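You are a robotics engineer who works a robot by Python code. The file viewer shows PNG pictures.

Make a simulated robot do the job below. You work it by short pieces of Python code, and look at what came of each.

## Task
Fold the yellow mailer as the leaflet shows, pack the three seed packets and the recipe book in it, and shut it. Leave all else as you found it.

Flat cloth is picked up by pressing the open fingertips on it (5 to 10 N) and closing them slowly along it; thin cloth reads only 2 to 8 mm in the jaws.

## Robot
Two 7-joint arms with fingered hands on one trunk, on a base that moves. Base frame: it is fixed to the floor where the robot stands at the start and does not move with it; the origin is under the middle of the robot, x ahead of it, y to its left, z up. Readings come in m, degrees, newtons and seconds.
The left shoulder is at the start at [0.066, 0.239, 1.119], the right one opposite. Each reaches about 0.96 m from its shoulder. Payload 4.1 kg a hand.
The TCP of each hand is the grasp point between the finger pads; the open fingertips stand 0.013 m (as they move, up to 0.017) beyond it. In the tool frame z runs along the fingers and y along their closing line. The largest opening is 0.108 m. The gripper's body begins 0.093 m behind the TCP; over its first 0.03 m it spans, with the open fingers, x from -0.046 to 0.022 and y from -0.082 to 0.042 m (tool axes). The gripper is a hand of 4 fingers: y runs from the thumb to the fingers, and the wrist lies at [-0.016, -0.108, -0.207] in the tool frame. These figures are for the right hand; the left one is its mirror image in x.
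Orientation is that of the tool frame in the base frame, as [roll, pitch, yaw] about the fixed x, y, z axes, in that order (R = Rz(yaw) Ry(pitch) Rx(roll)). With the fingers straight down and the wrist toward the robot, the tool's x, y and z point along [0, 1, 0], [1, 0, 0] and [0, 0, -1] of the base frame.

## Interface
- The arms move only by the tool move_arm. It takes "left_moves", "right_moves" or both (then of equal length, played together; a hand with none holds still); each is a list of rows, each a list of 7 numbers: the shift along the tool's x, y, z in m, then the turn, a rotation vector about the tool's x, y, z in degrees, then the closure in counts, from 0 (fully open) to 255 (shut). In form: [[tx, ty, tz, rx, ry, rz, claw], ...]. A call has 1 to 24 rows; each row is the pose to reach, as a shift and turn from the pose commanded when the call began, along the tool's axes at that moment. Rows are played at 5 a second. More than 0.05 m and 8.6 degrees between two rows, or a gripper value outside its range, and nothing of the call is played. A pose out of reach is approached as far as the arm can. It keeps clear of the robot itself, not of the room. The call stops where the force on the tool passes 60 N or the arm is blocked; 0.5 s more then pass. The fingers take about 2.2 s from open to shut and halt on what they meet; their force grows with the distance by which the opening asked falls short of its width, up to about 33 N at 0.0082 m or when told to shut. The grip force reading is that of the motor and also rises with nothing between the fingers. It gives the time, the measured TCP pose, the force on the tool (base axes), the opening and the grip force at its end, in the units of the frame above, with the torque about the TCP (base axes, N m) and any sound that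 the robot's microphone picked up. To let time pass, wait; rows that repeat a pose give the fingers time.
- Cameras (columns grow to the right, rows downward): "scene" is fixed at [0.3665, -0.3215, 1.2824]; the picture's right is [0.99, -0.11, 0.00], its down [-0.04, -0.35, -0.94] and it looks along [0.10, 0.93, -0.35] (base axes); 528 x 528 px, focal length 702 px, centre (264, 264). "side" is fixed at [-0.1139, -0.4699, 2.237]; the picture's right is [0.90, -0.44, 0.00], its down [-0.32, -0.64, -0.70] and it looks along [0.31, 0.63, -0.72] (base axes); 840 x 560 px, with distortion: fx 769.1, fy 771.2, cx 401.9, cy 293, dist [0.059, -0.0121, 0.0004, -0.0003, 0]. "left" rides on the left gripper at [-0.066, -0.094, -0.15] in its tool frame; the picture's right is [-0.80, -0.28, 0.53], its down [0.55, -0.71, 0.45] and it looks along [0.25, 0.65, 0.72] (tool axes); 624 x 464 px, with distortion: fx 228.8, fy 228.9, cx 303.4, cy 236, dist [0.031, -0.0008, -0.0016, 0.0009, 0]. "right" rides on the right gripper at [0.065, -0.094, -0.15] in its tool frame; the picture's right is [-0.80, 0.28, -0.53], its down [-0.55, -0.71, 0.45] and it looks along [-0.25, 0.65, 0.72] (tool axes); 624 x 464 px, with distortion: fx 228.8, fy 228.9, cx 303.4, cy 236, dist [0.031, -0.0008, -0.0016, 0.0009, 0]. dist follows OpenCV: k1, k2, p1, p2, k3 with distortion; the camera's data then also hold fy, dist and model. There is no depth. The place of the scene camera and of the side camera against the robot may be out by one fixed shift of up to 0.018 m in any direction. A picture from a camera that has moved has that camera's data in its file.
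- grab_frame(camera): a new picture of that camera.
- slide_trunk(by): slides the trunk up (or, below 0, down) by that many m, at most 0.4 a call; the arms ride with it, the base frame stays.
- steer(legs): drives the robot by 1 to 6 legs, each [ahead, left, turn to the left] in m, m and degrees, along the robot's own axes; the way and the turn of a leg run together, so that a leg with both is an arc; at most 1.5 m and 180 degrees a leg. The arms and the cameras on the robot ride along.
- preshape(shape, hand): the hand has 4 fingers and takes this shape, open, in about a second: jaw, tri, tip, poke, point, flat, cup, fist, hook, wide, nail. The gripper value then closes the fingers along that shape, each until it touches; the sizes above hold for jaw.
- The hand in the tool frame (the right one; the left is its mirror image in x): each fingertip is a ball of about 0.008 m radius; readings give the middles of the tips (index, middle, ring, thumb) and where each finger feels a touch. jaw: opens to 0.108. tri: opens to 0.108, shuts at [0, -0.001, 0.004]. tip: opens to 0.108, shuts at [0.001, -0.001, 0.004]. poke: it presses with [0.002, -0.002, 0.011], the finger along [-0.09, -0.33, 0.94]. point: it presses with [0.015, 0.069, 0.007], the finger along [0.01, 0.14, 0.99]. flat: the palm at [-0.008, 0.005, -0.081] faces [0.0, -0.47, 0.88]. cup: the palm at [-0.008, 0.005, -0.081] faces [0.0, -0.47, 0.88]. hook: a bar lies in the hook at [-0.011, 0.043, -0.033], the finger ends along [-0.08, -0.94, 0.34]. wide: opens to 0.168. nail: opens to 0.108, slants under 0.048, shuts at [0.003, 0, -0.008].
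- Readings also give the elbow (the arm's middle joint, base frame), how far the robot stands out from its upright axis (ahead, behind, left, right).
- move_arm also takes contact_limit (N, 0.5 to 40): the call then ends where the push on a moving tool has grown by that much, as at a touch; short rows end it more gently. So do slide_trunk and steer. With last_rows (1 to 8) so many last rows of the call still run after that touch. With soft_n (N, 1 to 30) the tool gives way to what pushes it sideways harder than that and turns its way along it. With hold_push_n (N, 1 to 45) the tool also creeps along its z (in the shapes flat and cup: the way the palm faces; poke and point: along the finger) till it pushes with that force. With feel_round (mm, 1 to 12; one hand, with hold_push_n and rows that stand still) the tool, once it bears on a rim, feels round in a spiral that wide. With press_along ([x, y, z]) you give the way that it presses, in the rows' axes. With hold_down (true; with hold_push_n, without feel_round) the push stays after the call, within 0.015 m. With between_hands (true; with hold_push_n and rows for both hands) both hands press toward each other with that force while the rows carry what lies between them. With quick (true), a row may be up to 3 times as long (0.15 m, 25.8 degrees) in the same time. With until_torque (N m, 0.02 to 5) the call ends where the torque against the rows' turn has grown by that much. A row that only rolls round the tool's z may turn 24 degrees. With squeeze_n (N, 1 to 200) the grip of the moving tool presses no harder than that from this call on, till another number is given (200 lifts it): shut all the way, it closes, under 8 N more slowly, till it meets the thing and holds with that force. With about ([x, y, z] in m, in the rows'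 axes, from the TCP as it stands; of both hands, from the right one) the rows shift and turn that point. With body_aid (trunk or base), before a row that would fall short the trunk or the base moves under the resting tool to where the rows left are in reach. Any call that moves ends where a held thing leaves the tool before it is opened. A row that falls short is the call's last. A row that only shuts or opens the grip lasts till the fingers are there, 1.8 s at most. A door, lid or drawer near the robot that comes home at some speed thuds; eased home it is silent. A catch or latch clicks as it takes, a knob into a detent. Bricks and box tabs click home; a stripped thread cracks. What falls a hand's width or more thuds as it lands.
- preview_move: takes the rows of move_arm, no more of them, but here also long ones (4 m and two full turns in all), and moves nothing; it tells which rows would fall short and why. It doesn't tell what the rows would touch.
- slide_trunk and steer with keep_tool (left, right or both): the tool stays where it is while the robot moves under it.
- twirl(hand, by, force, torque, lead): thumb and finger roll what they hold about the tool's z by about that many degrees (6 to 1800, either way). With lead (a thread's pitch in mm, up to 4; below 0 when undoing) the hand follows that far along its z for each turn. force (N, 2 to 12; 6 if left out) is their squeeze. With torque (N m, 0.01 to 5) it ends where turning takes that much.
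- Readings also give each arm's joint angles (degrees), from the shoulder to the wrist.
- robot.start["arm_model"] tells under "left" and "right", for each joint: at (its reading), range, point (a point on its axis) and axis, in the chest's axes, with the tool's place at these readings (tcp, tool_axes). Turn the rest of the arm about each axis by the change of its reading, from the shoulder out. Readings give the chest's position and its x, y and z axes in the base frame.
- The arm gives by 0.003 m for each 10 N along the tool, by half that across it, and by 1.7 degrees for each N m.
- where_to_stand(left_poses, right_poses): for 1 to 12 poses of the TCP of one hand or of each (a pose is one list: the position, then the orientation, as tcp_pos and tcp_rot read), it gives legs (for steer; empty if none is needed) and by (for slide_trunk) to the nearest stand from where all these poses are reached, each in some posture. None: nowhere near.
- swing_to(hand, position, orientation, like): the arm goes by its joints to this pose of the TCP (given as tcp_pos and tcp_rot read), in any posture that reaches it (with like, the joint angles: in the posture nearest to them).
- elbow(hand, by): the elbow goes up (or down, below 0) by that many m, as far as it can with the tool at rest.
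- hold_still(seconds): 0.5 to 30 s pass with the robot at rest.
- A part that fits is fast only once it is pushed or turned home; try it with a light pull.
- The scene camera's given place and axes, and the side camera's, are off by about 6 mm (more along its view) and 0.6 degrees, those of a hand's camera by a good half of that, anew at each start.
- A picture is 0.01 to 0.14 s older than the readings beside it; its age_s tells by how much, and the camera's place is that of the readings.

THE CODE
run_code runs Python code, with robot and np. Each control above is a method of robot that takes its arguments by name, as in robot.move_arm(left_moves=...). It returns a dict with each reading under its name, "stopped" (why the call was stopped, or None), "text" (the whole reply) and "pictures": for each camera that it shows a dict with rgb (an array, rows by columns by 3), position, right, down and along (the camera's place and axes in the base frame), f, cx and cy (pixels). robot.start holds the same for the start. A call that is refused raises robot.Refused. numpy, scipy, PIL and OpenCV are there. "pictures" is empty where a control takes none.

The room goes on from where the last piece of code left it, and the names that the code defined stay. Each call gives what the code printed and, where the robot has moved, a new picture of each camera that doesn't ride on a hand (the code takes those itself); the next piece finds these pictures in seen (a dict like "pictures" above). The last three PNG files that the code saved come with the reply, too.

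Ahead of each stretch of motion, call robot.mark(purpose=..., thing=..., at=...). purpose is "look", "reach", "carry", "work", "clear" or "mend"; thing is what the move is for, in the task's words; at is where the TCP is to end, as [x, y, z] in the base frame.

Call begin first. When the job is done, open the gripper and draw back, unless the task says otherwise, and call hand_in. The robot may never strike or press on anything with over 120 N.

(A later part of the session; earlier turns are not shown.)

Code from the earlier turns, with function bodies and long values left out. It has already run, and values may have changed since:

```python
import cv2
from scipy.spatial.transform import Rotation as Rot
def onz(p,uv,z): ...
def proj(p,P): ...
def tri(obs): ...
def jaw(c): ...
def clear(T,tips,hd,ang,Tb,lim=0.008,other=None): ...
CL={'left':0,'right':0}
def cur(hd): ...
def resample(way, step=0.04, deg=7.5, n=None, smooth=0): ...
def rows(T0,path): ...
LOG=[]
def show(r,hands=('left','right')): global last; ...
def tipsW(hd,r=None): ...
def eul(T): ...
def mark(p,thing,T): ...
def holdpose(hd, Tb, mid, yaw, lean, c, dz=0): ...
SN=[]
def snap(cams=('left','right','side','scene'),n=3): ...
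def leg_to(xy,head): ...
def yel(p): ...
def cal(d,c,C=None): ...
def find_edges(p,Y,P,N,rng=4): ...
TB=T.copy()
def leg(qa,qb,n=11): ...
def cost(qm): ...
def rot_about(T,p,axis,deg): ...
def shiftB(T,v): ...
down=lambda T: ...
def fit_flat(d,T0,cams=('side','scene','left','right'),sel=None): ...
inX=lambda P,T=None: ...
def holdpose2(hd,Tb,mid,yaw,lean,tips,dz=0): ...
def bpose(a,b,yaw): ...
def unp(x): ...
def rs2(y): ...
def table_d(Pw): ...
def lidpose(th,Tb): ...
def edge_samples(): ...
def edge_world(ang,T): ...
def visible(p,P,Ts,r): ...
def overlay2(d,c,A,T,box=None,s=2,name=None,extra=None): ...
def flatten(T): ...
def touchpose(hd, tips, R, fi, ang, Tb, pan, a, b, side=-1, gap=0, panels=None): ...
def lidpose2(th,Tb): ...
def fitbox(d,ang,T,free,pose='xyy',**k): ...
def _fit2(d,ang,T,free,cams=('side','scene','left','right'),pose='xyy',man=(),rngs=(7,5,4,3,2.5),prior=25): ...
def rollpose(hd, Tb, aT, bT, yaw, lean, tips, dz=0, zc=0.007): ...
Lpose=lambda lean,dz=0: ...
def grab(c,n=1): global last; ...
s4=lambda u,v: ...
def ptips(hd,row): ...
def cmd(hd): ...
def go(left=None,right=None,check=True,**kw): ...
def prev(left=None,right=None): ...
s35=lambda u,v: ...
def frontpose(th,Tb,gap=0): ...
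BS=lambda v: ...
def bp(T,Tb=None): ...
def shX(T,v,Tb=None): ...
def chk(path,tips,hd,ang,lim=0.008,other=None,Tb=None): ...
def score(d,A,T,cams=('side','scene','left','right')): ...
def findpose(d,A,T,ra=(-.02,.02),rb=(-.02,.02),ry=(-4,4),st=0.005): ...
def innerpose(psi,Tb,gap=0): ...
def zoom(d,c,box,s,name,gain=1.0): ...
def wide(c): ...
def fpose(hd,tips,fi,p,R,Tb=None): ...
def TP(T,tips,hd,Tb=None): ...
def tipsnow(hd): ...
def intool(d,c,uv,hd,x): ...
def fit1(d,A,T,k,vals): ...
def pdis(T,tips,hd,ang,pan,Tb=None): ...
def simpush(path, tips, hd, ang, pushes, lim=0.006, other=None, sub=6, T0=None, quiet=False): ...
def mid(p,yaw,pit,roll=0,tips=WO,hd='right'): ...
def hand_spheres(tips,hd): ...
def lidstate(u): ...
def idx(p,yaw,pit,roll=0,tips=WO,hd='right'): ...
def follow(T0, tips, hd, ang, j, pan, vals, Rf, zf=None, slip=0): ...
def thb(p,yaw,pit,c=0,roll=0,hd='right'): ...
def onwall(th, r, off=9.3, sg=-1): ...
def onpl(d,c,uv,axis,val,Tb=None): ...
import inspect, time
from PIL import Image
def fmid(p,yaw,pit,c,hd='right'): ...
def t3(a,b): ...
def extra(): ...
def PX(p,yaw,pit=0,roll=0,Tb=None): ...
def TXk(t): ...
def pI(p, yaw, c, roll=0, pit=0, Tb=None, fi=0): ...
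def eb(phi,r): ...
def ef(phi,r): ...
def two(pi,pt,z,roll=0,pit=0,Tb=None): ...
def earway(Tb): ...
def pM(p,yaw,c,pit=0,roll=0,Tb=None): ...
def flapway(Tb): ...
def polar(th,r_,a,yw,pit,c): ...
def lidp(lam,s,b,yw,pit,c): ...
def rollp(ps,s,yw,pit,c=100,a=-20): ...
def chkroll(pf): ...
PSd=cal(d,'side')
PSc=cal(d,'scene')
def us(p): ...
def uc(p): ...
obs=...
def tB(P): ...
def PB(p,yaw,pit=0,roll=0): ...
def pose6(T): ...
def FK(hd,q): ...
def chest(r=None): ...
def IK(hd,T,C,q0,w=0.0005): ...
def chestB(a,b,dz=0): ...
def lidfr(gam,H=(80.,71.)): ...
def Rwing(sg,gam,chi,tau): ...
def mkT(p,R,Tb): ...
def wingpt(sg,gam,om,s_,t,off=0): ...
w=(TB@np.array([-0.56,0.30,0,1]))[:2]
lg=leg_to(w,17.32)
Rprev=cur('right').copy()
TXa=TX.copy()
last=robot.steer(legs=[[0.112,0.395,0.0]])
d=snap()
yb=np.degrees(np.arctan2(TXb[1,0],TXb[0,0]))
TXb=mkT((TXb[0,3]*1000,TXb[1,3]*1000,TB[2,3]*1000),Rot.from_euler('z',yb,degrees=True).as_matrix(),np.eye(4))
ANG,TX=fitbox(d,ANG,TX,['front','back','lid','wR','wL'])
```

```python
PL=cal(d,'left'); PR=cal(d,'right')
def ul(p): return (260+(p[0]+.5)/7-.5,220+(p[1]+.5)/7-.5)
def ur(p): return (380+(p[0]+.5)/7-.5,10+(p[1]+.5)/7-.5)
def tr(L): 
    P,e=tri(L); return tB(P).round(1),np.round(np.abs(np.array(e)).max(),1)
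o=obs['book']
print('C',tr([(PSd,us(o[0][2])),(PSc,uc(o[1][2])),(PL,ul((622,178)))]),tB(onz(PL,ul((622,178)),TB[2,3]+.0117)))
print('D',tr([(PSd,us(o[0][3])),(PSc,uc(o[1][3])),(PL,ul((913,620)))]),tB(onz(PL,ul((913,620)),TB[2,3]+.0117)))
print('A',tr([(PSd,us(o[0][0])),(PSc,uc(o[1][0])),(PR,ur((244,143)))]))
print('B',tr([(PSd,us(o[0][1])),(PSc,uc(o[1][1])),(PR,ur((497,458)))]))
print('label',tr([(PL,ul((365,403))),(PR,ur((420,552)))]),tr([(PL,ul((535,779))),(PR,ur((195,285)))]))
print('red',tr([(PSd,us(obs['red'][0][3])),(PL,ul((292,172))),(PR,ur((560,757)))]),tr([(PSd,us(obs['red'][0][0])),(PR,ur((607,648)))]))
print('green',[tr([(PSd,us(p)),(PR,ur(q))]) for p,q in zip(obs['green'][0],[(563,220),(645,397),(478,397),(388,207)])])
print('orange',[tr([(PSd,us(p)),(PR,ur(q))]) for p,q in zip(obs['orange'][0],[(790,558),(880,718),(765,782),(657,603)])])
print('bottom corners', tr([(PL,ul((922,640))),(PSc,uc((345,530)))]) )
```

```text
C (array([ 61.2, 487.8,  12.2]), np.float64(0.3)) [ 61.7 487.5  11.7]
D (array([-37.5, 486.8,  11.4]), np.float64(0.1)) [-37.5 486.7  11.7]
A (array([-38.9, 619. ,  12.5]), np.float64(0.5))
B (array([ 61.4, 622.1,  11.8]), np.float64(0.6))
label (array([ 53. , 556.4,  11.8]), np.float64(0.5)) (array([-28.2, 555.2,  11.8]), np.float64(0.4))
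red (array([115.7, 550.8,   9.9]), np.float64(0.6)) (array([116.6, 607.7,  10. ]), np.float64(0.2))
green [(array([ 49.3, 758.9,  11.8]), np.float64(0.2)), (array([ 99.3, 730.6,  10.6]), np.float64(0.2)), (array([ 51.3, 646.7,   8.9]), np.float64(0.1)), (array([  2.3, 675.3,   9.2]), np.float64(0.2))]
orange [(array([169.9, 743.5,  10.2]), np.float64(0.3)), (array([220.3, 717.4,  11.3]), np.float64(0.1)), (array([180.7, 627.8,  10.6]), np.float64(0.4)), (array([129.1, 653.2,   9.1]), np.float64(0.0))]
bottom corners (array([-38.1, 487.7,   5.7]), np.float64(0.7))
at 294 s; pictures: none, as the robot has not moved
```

```python
ANG.update(spR=88,inR=92,outR=90)
T0=cmd('right'); print(bp(T0))
def fm(p,yaw,pit,c): return (fmid(p,yaw,pit,c),c)
wj=[(shX(T0,(0,0,0.002)),180),fm((-16,-90,32),95,-12,165),fm((-14,-90,62),92,-7,160),fm((-12,-97,90),90,-2,150),fm((-10,-111,89),90,0,150),fm((-10,-111,83),90,0,150)]
pj=[wj[0],wj[0]]+resample(wj[:4],0.025,5,n=4)+wj[4:]
for T,c in pj: print(bp(T),round(c),clear(T,jaw(c),'right',ANG,TX,0.008))
GB=lambda z: PB((11.6,547,z),1.3,1)
pl=resample([(cmd('left'),75),(PB((3,542,85),1,1),80),(GB(35),85)],0.03,6,n=len(pj),smooth=1)
print(prev(left=pl,right=pj))
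mark('reach','recipe book',pl[-1][0])
r=go(left=pl,right=pj,squeeze_n=200)
extra()
time.sleep(0.8); d=snap()
ANG,TX=fitbox(d,ANG,TX,['front','back','lid'])
print(bp(cur('right')))
zoom(d,'left',(200,100,624,464),3,'z1.png')
zoom(d,'right',(200,170,420,370),5,'z2.png')
zoom(d,'scene',(140,170,380,350),5,'z3.png')
```

```text
([-31.0, -119.0, 16.0], 'yaw/pitch/roll', [95.0, -15.0, -0.0])
([-31.0, -119.0, 18.0], 'yaw/pitch/roll', [95.0, -15.0, -0.0]) 180 {'base': 'midT:0', 'eFR': 'th1:7', 'outR': 'th1:3', 'spR': 'th1:3', 'inR': 'idxT:3', 'table': 'midT:2'}
([-31.0, -119.0, 18.0], 'yaw/pitch/roll', [95.0, -15.0, -0.0]) 180 {'base': 'midT:0', 'eFR': 'th1:7', 'outR': 'th1:3', 'spR': 'th1:3', 'inR': 'idxT:3', 'table': 'midT:2'}
([-25.0, -117.0, 37.0], 'yaw/pitch/roll', [95.0, -12.0, -0.0]) 168 {}
([-23.0, -117.0, 57.0], 'yaw/pitch/roll', [93.0, -9.0, -0.0]) 162 {}
([-23.0, -120.0, 76.0], 'yaw/pitch/roll', [91.0, -6.0, -0.0]) 157 {}
([-22.0, -127.0, 95.0], 'yaw/pitch/roll', [90.0, -2.0, 0.0]) 150 {}
([-20.0, -141.0, 93.0], 'yaw/pitch/roll', [90.0, -0.0, 0.0]) 150 {'spR': 'midT:7', 'inR': 'midT:7'}
([-20.0, -141.0, 87.0], 'yaw/pitch/roll', [90.0, -0.0, 0.0]) 150 {'eFR': 'idxT:4', 'outR': 'idxT:4', 'spR': 'midT:1', 'inR': 'midT:1'}
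every row is in reach
True
t 296.8 stopped: None {"left joints allow a turn about the tool's z of": [250.0, -50.0], "right joints allow a turn about the tool's z of": [130.0, -160.0], 'stops so far': '1, the hardest at 62 N'}
  left B [ 11.3 546.   34.5] F [-0.4 -0.8 -0.4] M [ 0.  0. -0.] w 0.1125 g 0.1 q [ 18  45 -38 123  15 -80  56] elb [-0.3  0.8  0.2] {}
  right B [ 20.3 112.7  87.1] F [-0.8  0.1  0. ] M [0. 0. 0.] w 0.0462 g 0.1 q [ 51  58 -55 108  97 -61 -41] elb [-0.2 -0.2  0.3] {}
['t: 296.8', 'stops so far: 1, the hardest at 62 N']
box [ 39.6 254.1   0. ] rpy [0.  0.  0.9] {'front': (86.0, 90), 'back': (87.9, 0), 'lid': (-21.0, 0)} res 0.43
([-21.0, -141.0, 87.0], 'yaw/pitch/roll', [90.0, -0.0, 0.0])
at 297 s; pictures: scene, side, z1.png, z2.png, z3.png
```

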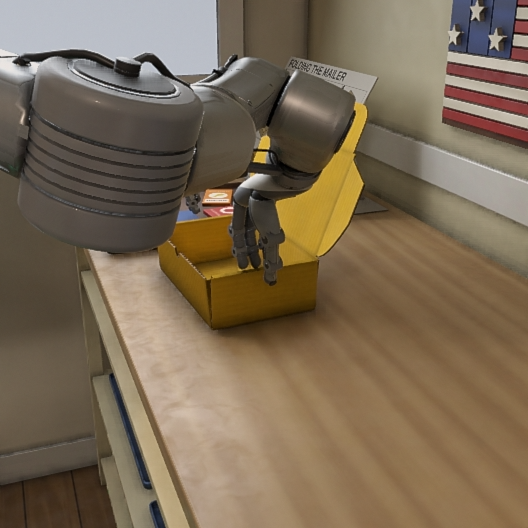

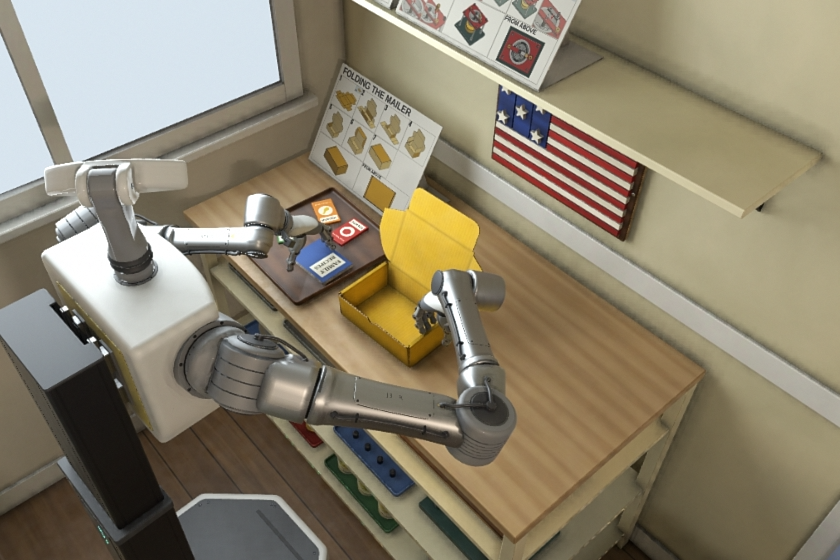

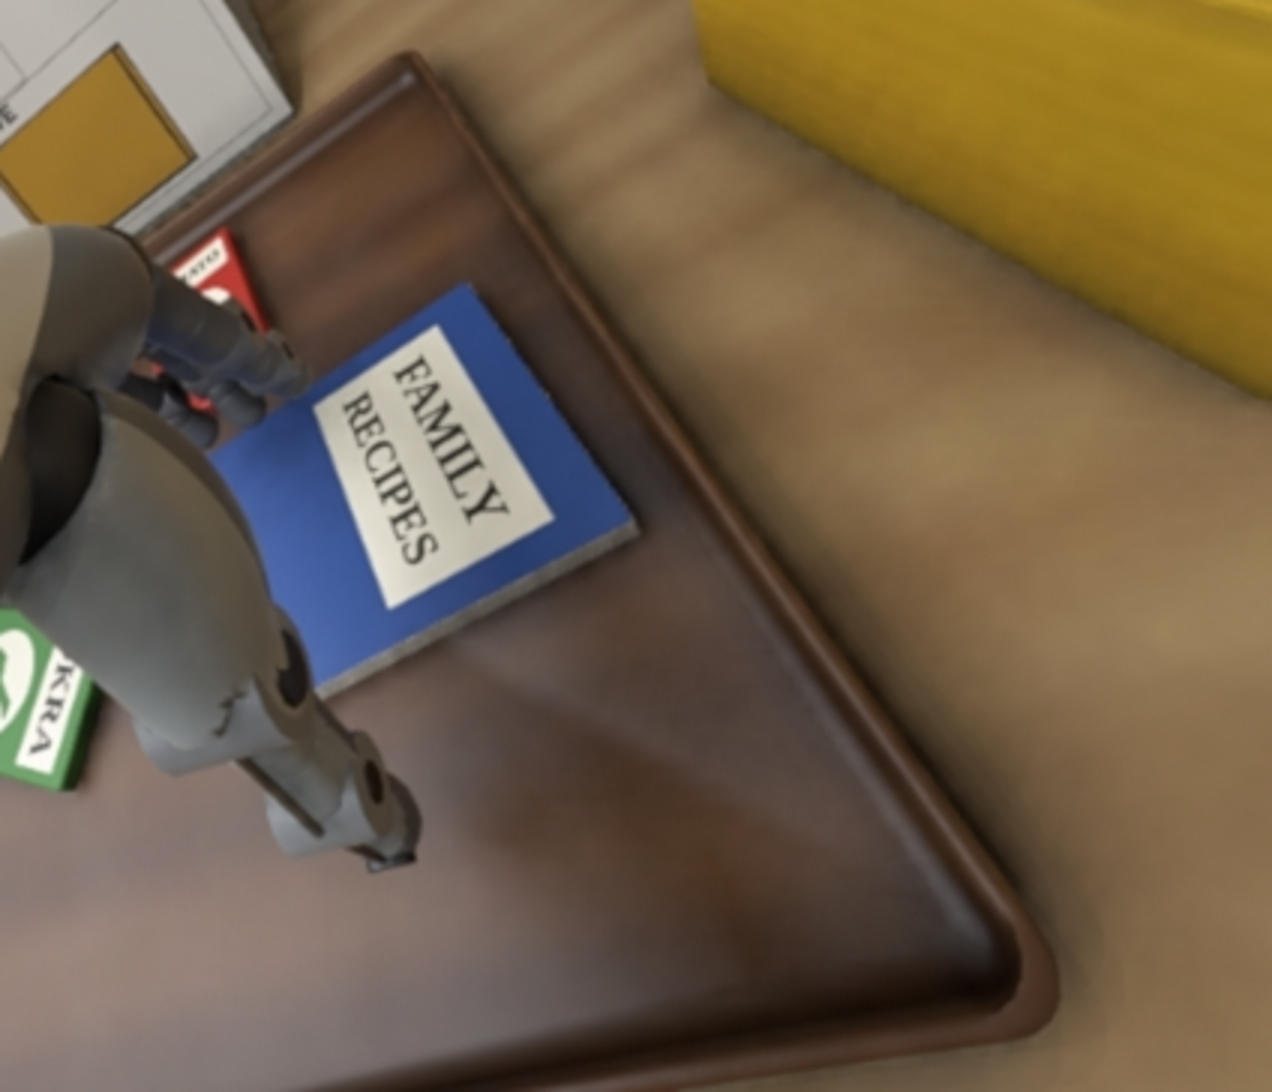

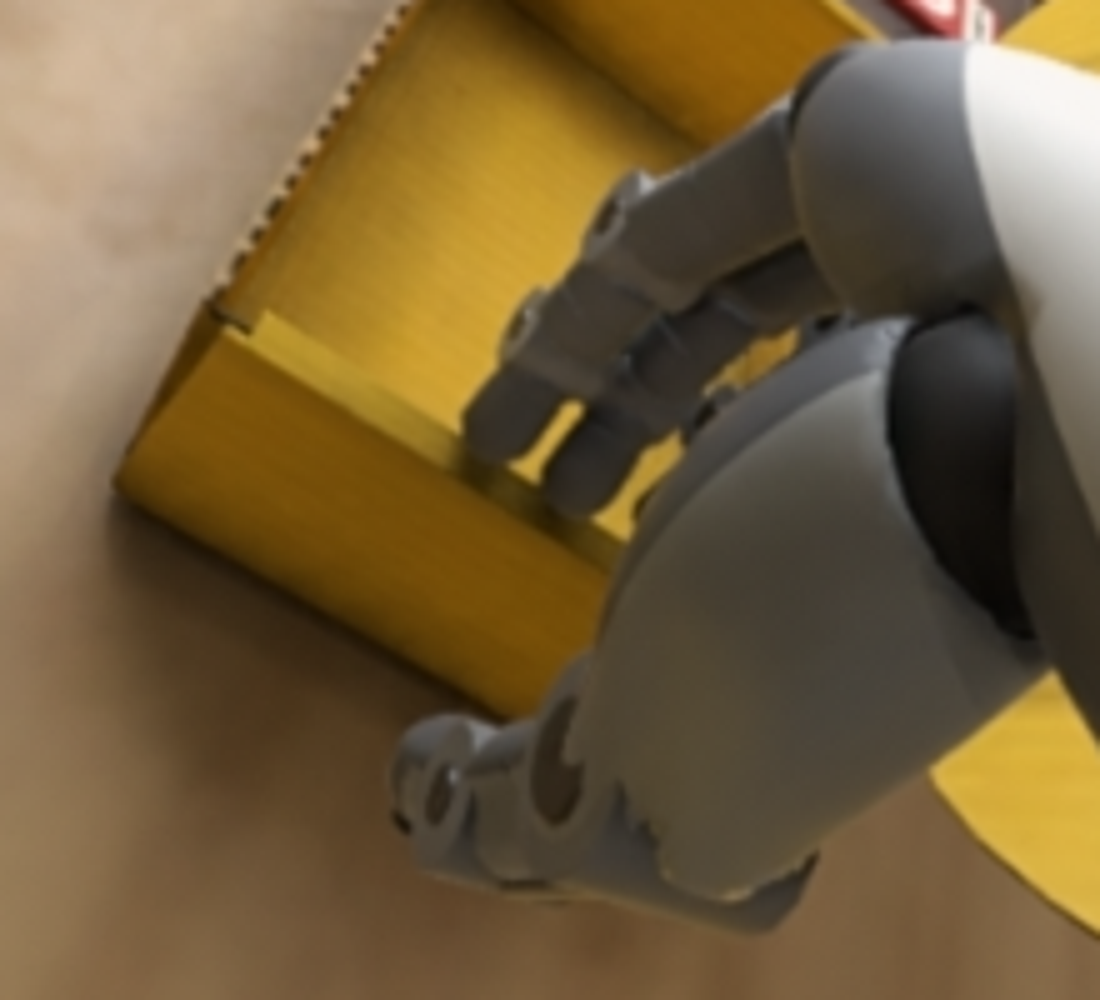

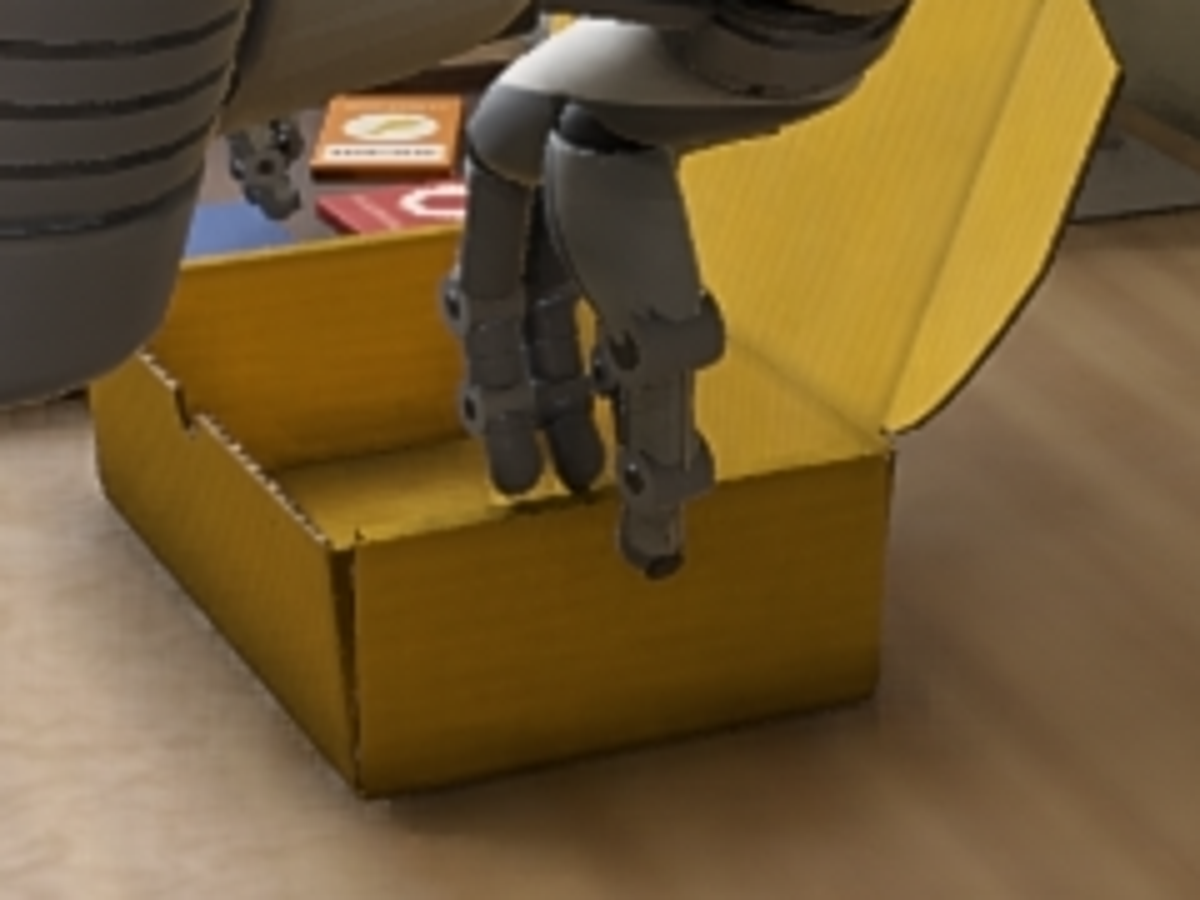

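```python
T0=cmd('right')
pk=[(shX(T0,(0,-0.001,-0.002*k)),150) for k in range(1,8)]
mark('work','right inner wall: press its top home',pk[-1][0])
r=go(right=pk,contact_limit=18)
extra(); print(bp(cur('right')))
pl=[(GB(z),85) for z in (28,22,17,14,12,10,8.5)]
mark('reach','recipe book',GB(12))
r=go(left=pl,contact_limit=3)
extra(); print(last['left_fingertips'])
time.sleep(0.5); d=snap()
zoom(d,'left',(200,100,624,464),3,'z1.png')
zoom(d,'right',(200,170,420,370),5,'z2.png')
```

```text
t 298.8 stopped: stopped in row 7 (right hand): the force on the tool changed by as much as was asked; the commanded pose now lies on the row's line, as far along as the tool got {"right joints allow a turn about the tool's z of": [130.0, -160.0], 'stops so far': '1, the hardest at 62 N', 'stopped in row 7 (right hand)': "the force on the tool changed by as much as was asked; the commanded pose now lies on the row's line, as far along as the tool got"}
  left B [ 11.2 546.1  34.8] F [ 0.2 -0.4  0.3] M [ 0.  0. -0.] w 0.1125 g 0.1 q [ 18  45 -38 122  16 -80  56] elb [-0.3  0.8  0.2] {}
  right B [ 22.6 112.1  86.5] F [-0.2  0.6  7.9] M [ 0.2 -0.1  0. ] w 0.0449 g 0.1 q [ 50  57 -54 107  98 -60 -43] elb [-0.2 -0.2  0.3] {'right_touch': [None, [-0.0103, 0.0285, 0.0141], None, None]}
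['t: 298.8', 'stops so far: 1, the hardest at 62 N', "stopped in row 7 (right hand): the force on the tool changed by as much as was asked; the commanded pose now lies on the row's line, as far along as the tool got"]
([-19.0, -142.0, 87.0], 'yaw/pitch/roll', [90.0, 1.0, -1.0])
t 300.2 stopped: stopped in row 4 (left hand): the force on the tool changed by as much as was asked; the commanded pose now lies on the row's line, as far along as the tool got {"left joints allow a turn about the tool's z of": [250.0, -90.0], 'stops so far': '1, the hardest at 62 N', 'stopped in row 4 (left hand)': "the force on the tool changed by as much as was asked; the commanded pose now lies on the row's line, as far along as the tool got"}
  left B [ 13.1 547.1  23.2] F [ 0.1 -0.3 -0.1] M [-0. -0. -0.] w 0.1126 g 0.1 q [ 17  44 -38 121  14 -78  56] elb [-0.4  0.8  0.2] {'left_touch': [None, [0.0127, 0.0667, 0.0111], None, None]}
  right B [ 21.6 112.9  85.1] F [ 0.4 -0.1 -0.5] M [ 0. -0. -0.] w 0.0463 g 0.1 q [ 50  58 -55 108  97 -60 -42] elb [-0.2 -0.2  0.3] {}
['t: 300.2', 'stops so far: 1, the hardest at 62 N', "stopped in row 4 (left hand): the force on the tool changed by as much as was asked; the commanded pose now lies on the row's line, as far along as the tool got"]
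[[-0.0092, 0.0639, 0.0029], [0.0091, 0.0634, 0.0037], [0.0266, 0.0645, -0.0012], [0.0076, -0.0624, 0.0005]]
at 300 s; pictures: scene, side, z1.png, z2.png
```

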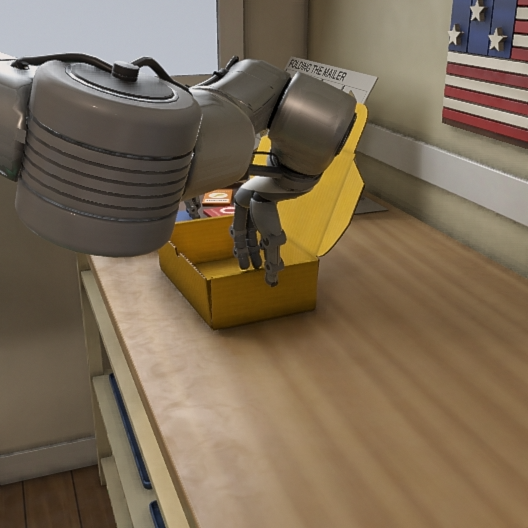

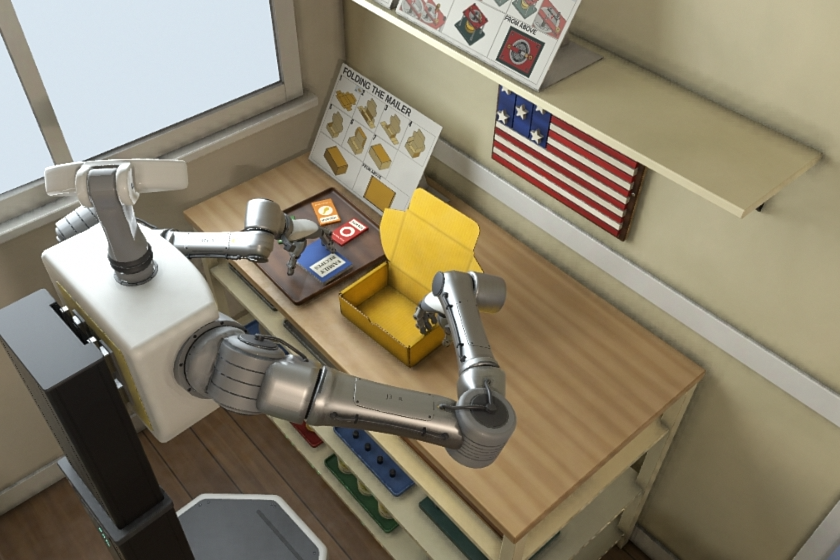

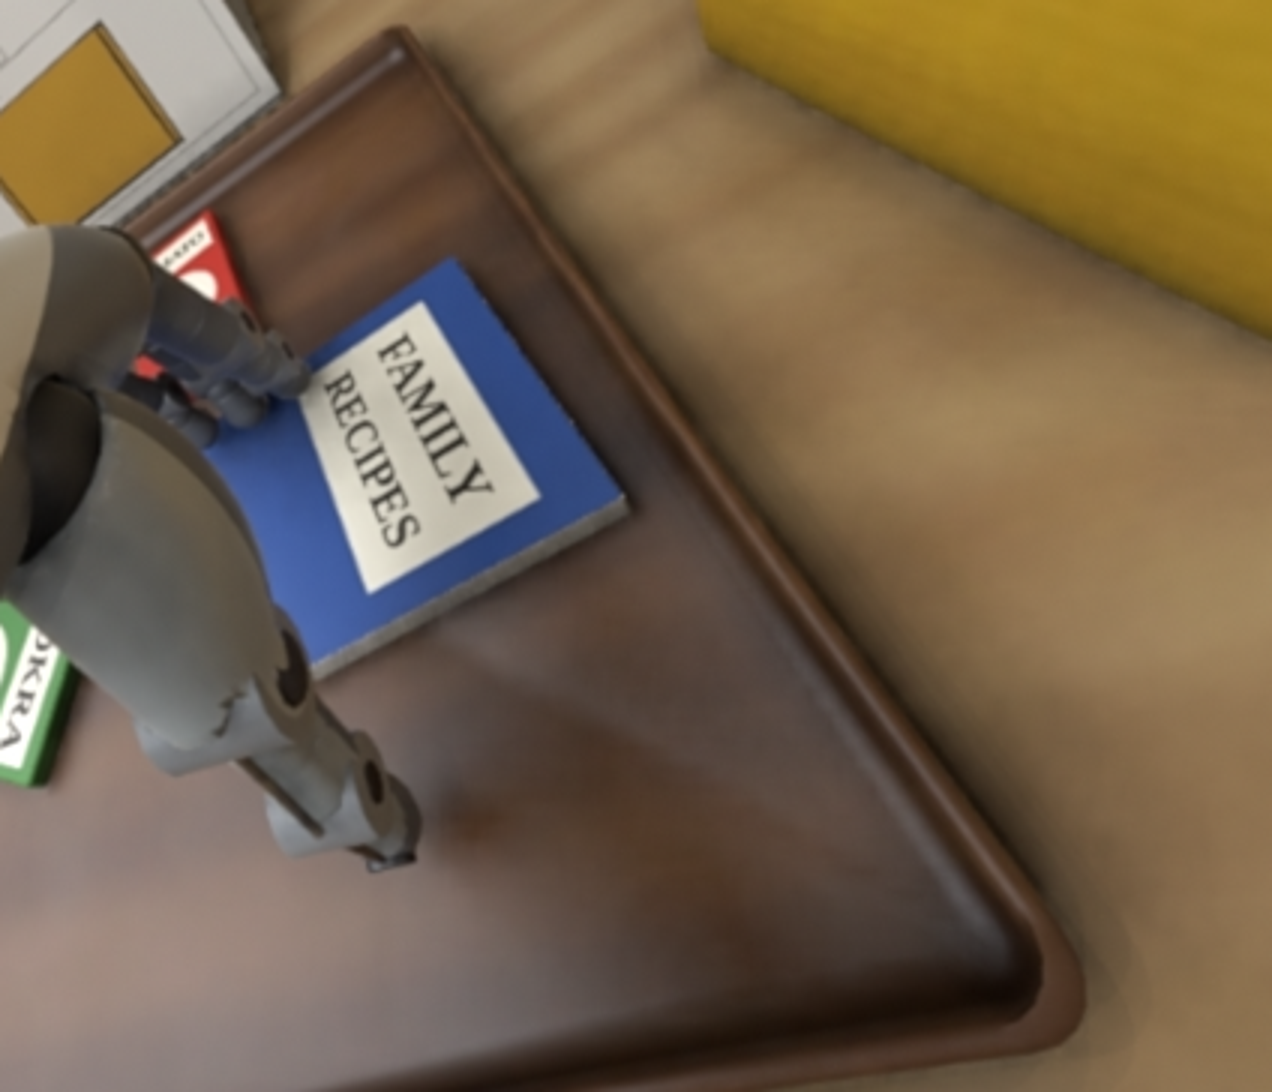

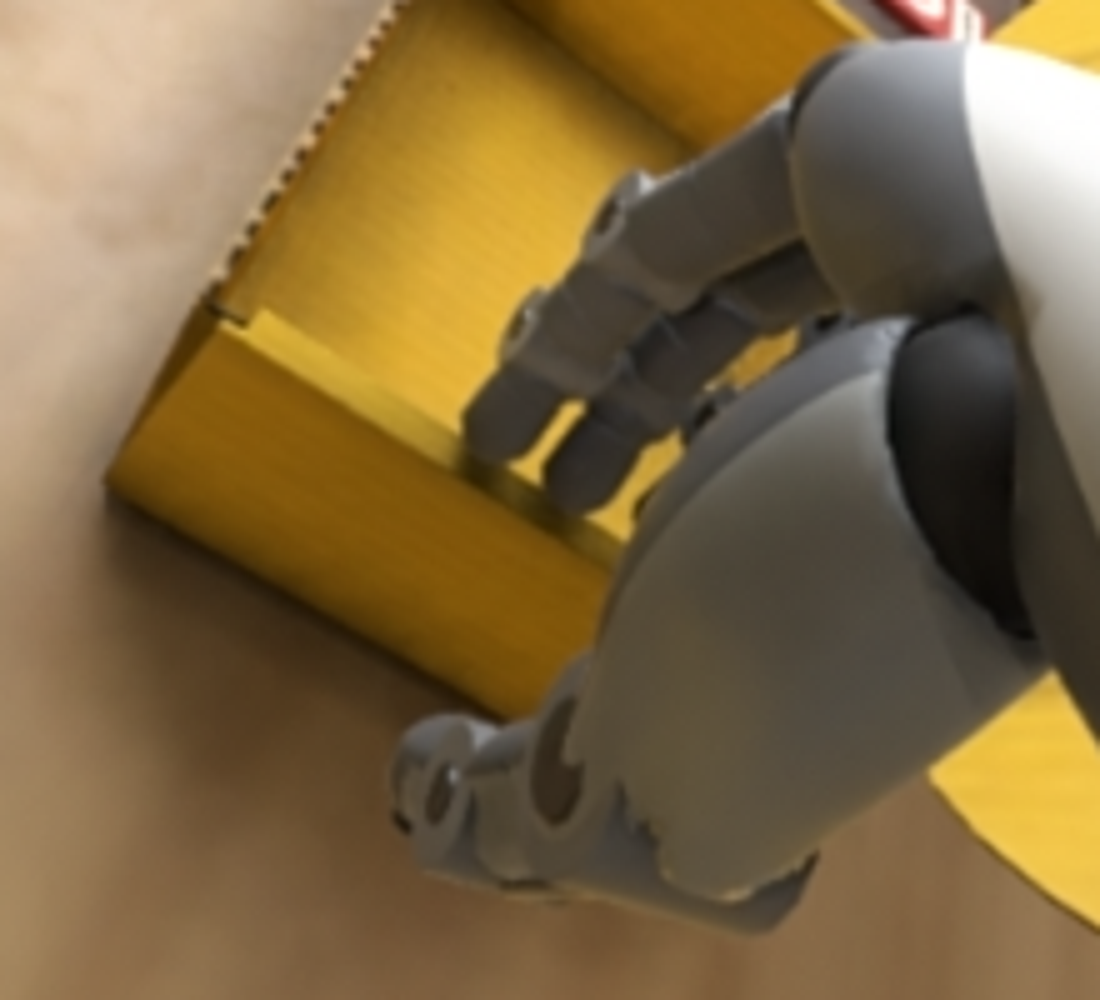

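```python
PL=cal(d,'left')
def ul(p): return (200+(p[0]+.5)/3-.5,100+(p[1]+.5)/3-.5)
for p in [(455,257),(625,495),(320,665)]:
    print(p,tB(onz(PL,ul(p),TB[2,3]+.0118)))
W_=tipsW('left'); print([tB(w).round(1) for w in np.array(W_)])
print([np.round((np.ravel(proj(PL,w))-[200,100])*3) for w in np.array(W_)])
print(bp(cur('left'),TB), tB(PL['position']), tB(d['left']['position']))
print(last['left_tcp_pos'],last['left_tcp_rot'])
```

```text
(455, 257) [ 86.5 474.6  11.8]
(625, 495) [-11.  474.6  11.8]
(320, 665) [-11.9 561.7  11.8]
[array([ 77.2, 539.2,  21.7]), array([ 76.3, 557.4,  20.9]), array([ 77. , 575. ,  25.8]), array([-49.4, 553.6,  21.4])]
[array([285., 370.]), array([244., 403.]), array([195., 423.]), array([374., 808.])]
([13.0, 547.0, 23.0], 'yaw/pitch/roll', [1.0, 1.0, -0.0]) [-82.6 481.1 172. ] [-83.6 479.7 170.1]
[0.3177, 0.9123, 0.8659] [178.8, 0.0, 108.4]
at 300 s; pictures: none, as the robot has not moved
```

```python
print([s['r']['t'] for s in SN[-6:]])
ims=[]
for s in SN[-4:]:
    ims.append(np.array(Image.fromarray(np.asarray(s['side']['rgb']).astype(np.uint8)).crop((225,175,405,315)).resize((720,560),Image.BICUBIC)))
Image.fromarray(np.vstack([np.hstack(ims[:2]),np.hstack(ims[2:])])).save('z1.png')
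print([bp(T,TB)[0] for T,c in resample([(PB((-25,520,130),-2,0),75),(PB((3,542,85),1,1),80),(GB(35),85)],0.03,6,n=8,smooth=1)])
print(type(LOG),len(LOG))
for e in LOG[-4:]:
    print(type(e), (list(e.keys())[:6] if isinstance(e,dict) else str(e)[:600]))
```

```text
[284.6, 284.6, 288.4, 293.9, 296.8, 300.2]
[[-18.0, 525.0, 119.0], [-12.0, 530.0, 109.0], [-5.0, 535.0, 98.0], [-0.0, 539.0, 87.0], [4.0, 543.0, 74.0], [7.0, 544.0, 61.0], [9.0, 546.0, 48.0], [12.0, 547.0, 35.0]]
<class 'list'> 109
<class 'dict'> ['stopped', 'text', 't', 'left_tcp_pos', 'left_tcp_rot', 'left_wrist_force']
<class 'dict'> ['stopped', 'text', 't', 'left_tcp_pos', 'left_tcp_rot', 'left_wrist_force']
<class 'dict'> ['stopped', 'text', 't', 'left_tcp_pos', 'left_tcp_rot', 'left_wrist_force']
<class 'dict'> ['stopped', 'text', 't', 'left_tcp_pos', 'left_tcp_rot', 'left_wrist_force']
at 300 s; pictures: z1.png
```

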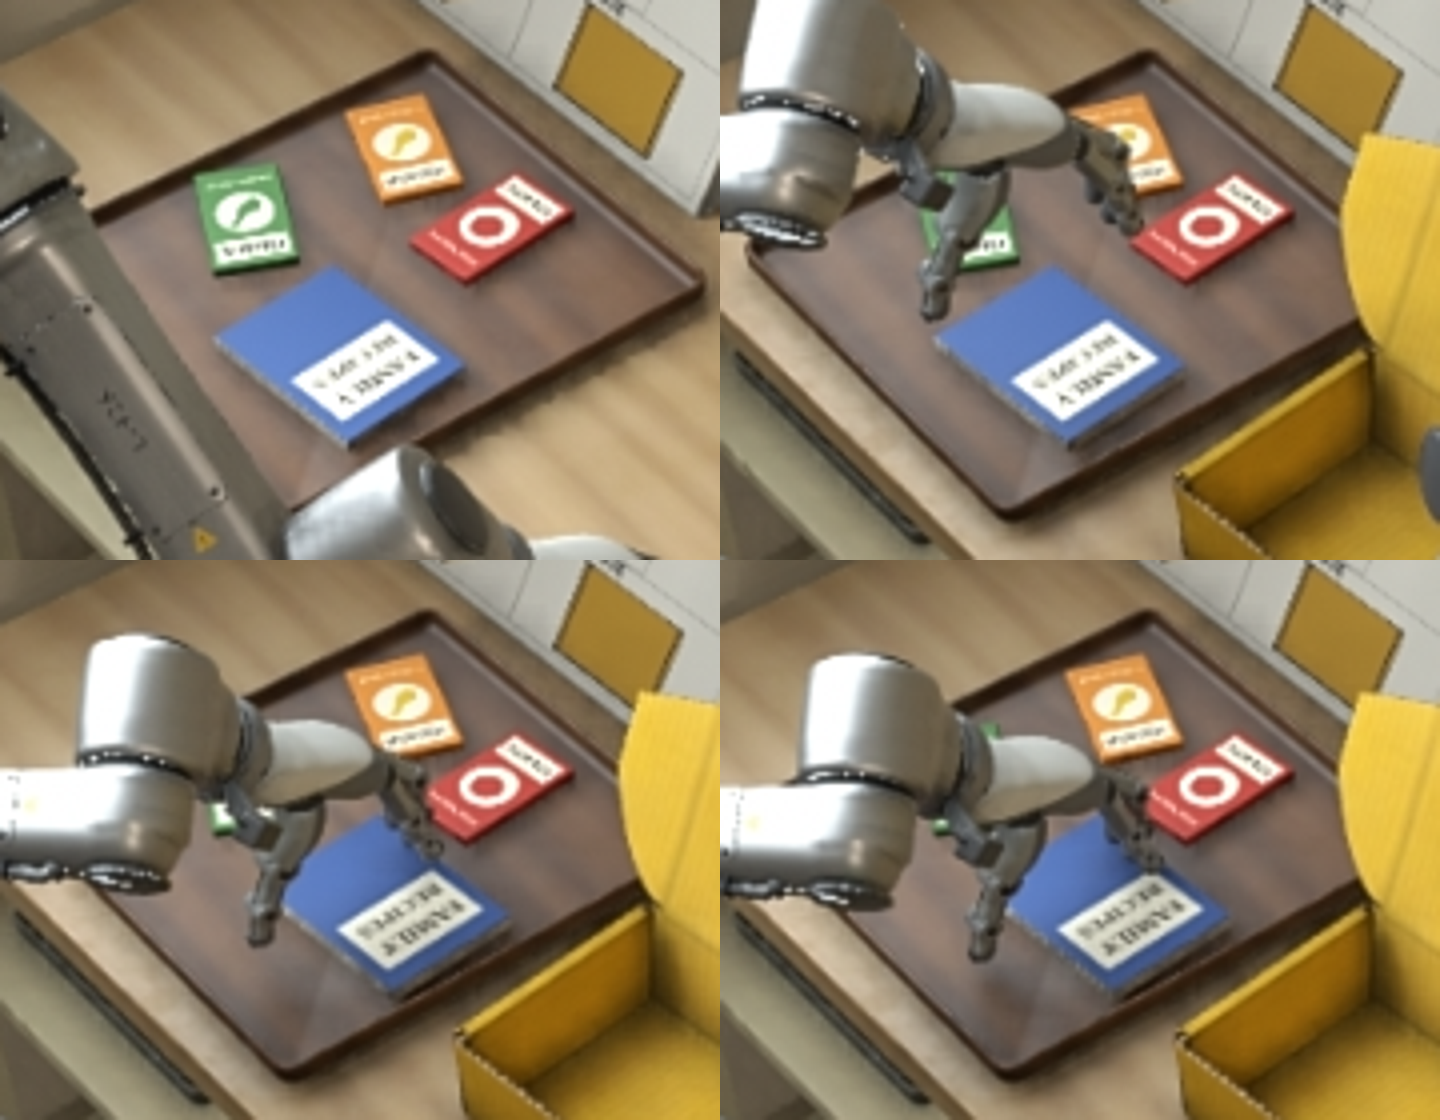

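```python
GB=lambda z: PB((37.5,534.5,z),0.4,1)
CL['left']=85; CL['right']=150
Lc=cmd('left'); Rc0=cmd('right')
pl=[(shiftB(Lc,(0.002,-0.001,0.008)) if False else PB((14,546,31),1,1),85),(PB((24,541,33),1,1),85),(PB((34,536,32),0.5,1),85),(GB(28),85),(GB(26),85),(GB(26),85)]
pr=resample([(Rc0,150),(shX(Rc0,(0,-0.01,0.025)),150),(PX((-30,-235,135),75,8),150)],0.03,6,n=6,smooth=1)
print(prev(left=pl,right=pr))
mark('mend','recipe book: it lies 3 cm from where it was',GB(12))
r=go(left=pl,right=pr)
time.sleep(0.5); d=snap()
PL=cal(d,'left')
zoom(d,'left',(200,100,624,464),3,'z1.png')
def drawrect(d,c,C,box,s,name):
    im=np.array(Image.fromarray(np.asarray(d[c]['rgb']).astype(np.uint8)).crop(box).resize(((box[2]-box[0])*s,(box[3]-box[1])*s),Image.BICUBIC))
    P=cal(d,c)
    for Q in C:
        Q=np.array(Q,float)
        for i in range(len(Q)):
            for t in np.linspace(0,1,14)[:-1]:
                w=(TB@np.r_[(Q[i]*(1-t)+Q[(i+1)%len(Q)]*t)/1000,1])[:3]
                u=(np.ravel(proj(P,w))+.5-np.array(box[:2]))*s-.5
                cv2.circle(im,(int(round(u[0])),int(round(u[1]))),1,(0,255,255),-1)
    Image.fromarray(im).save(name)
def rect(c,yaw,w,l,z):
    y=np.radians(yaw); e=np.array([np.cos(y),np.sin(y)]); f=np.array([-np.sin(y),np.cos(y)])
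    return [np.r_[np.array(c)+i*w/2*e+j*l/2*f,z] for i,j in ((-1,-1),(1,-1),(1,1),(-1,1))]
IT={'book':((37.7,541),0.4,99.5,133,11.8),'green':((50.5,702.8),-30,57,98.5,10),'orange':((175,685.5),-25,57,99,10),'red':((166,580.5),91.5,57,99,10)}
drawrect(d,'left',[rect(*v) for v in IT.values()],(180,130,480,420),4,'z1.png')
drawrect(d,'side',[rect(*v) for v in IT.values()],(225,175,405,315),6,'z2.png')
```

```text
every row is in reach
True
t 302.7 stopped: None {"left joints allow a turn about the tool's z of": [240.0, -90.0], "right joints allow a turn about the tool's z of": [170.0, -160.0], 'stops so far': '1, the hardest at 62 N'}
  left B [ 37.3 533.8  26.5] F [-0.1  0.7  1. ] M [-0. -0.  0.] w 0.1125 g 0.1 q [ 20  42 -39 118  16 -78  55] elb [-0.3  0.8  0.2] {}
  right B [ 13.6  20.2 134.6] F [-0.  -0.1  0.1] M [0. 0. 0.] w 0.0456 g 0.3 q [ 41  72 -44 112 107 -53 -41] elb [-0.3 -0.3  0.4] {}
at 303 s; pictures: scene, side, z1.png, z2.png
```

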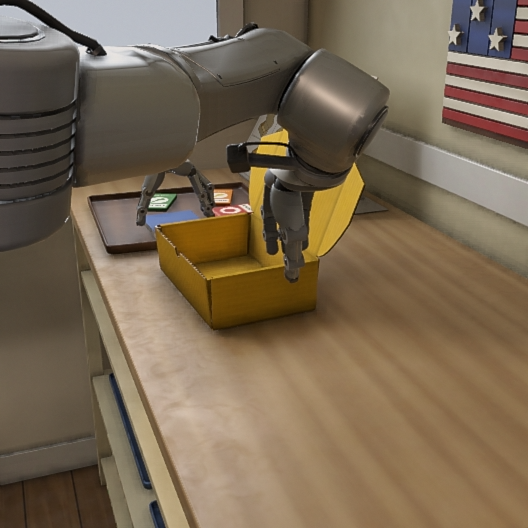

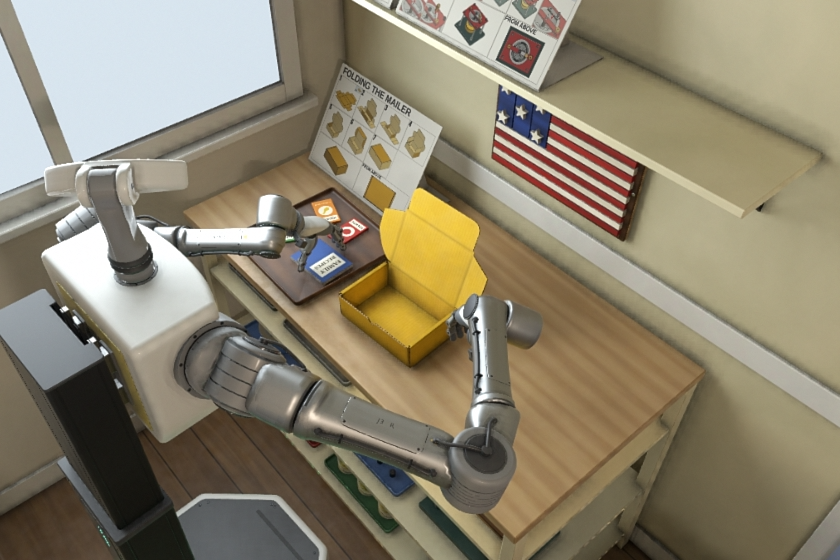

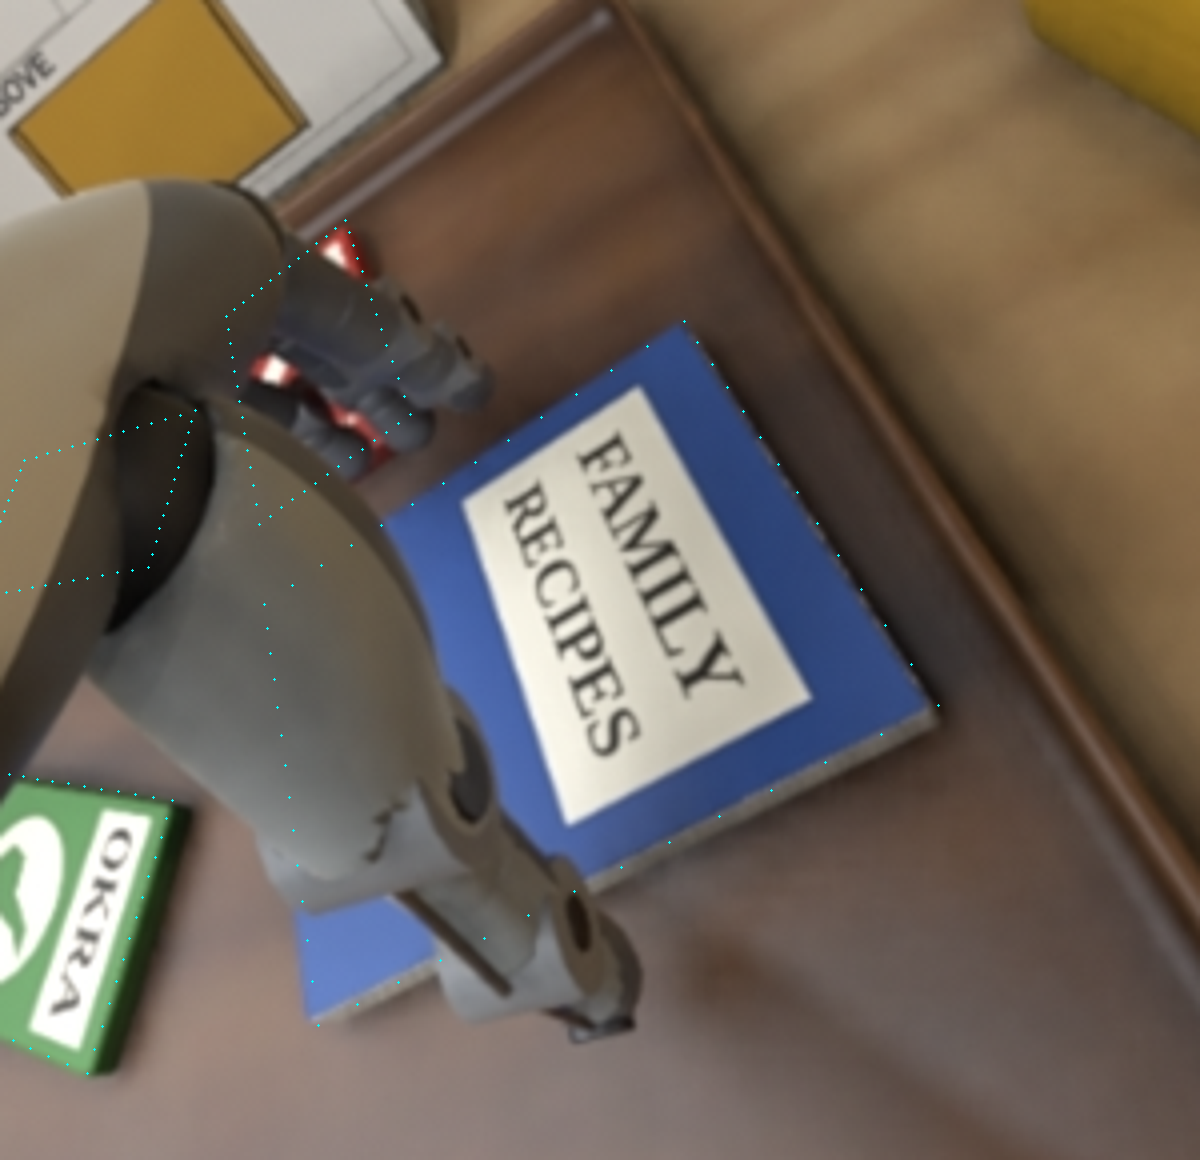

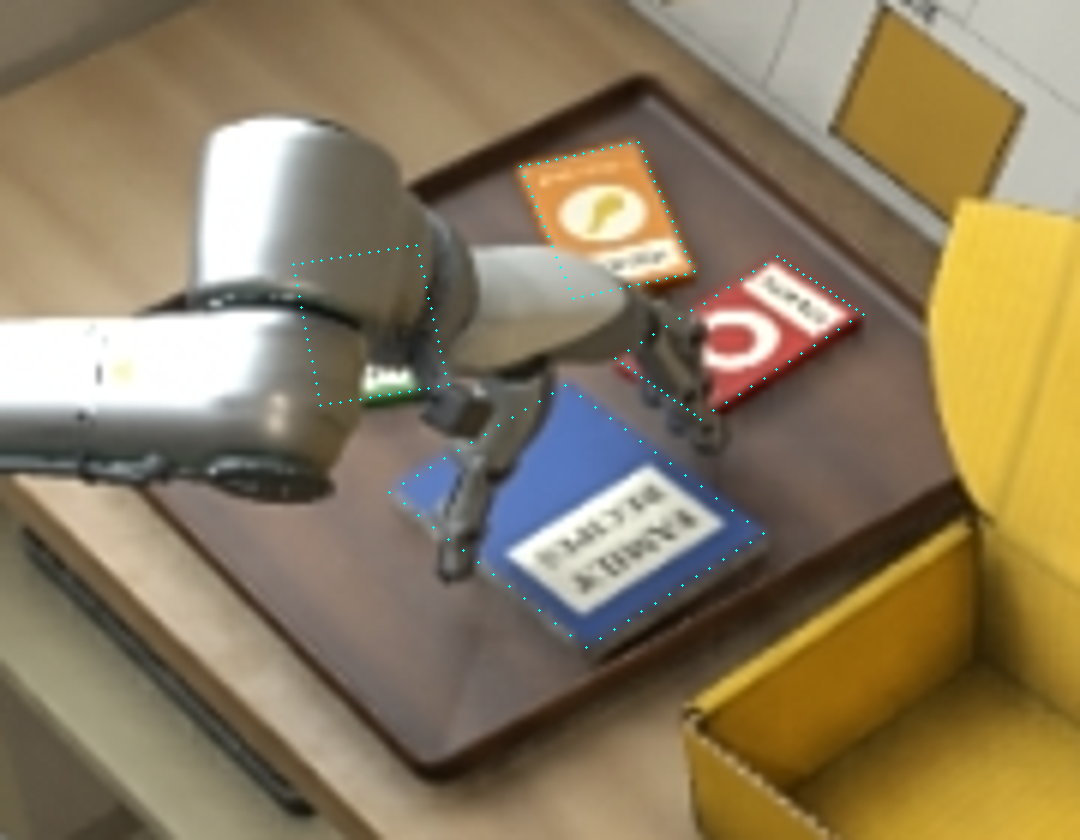

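```python
import inspect,time
d=snap()
print(d.keys())
from PIL import Image
Image.fromarray(d['side']['rgb']).save('side.png');Image.fromarray(d['scene']['rgb']).save('scene.png');Image.fromarray(d['left']['rgb']).save('left.png')
```

```text
dict_keys(['left', 'right', 'side', 'scene', 'r'])
at 303 s; pictures: side.png, scene.png, left.png
```

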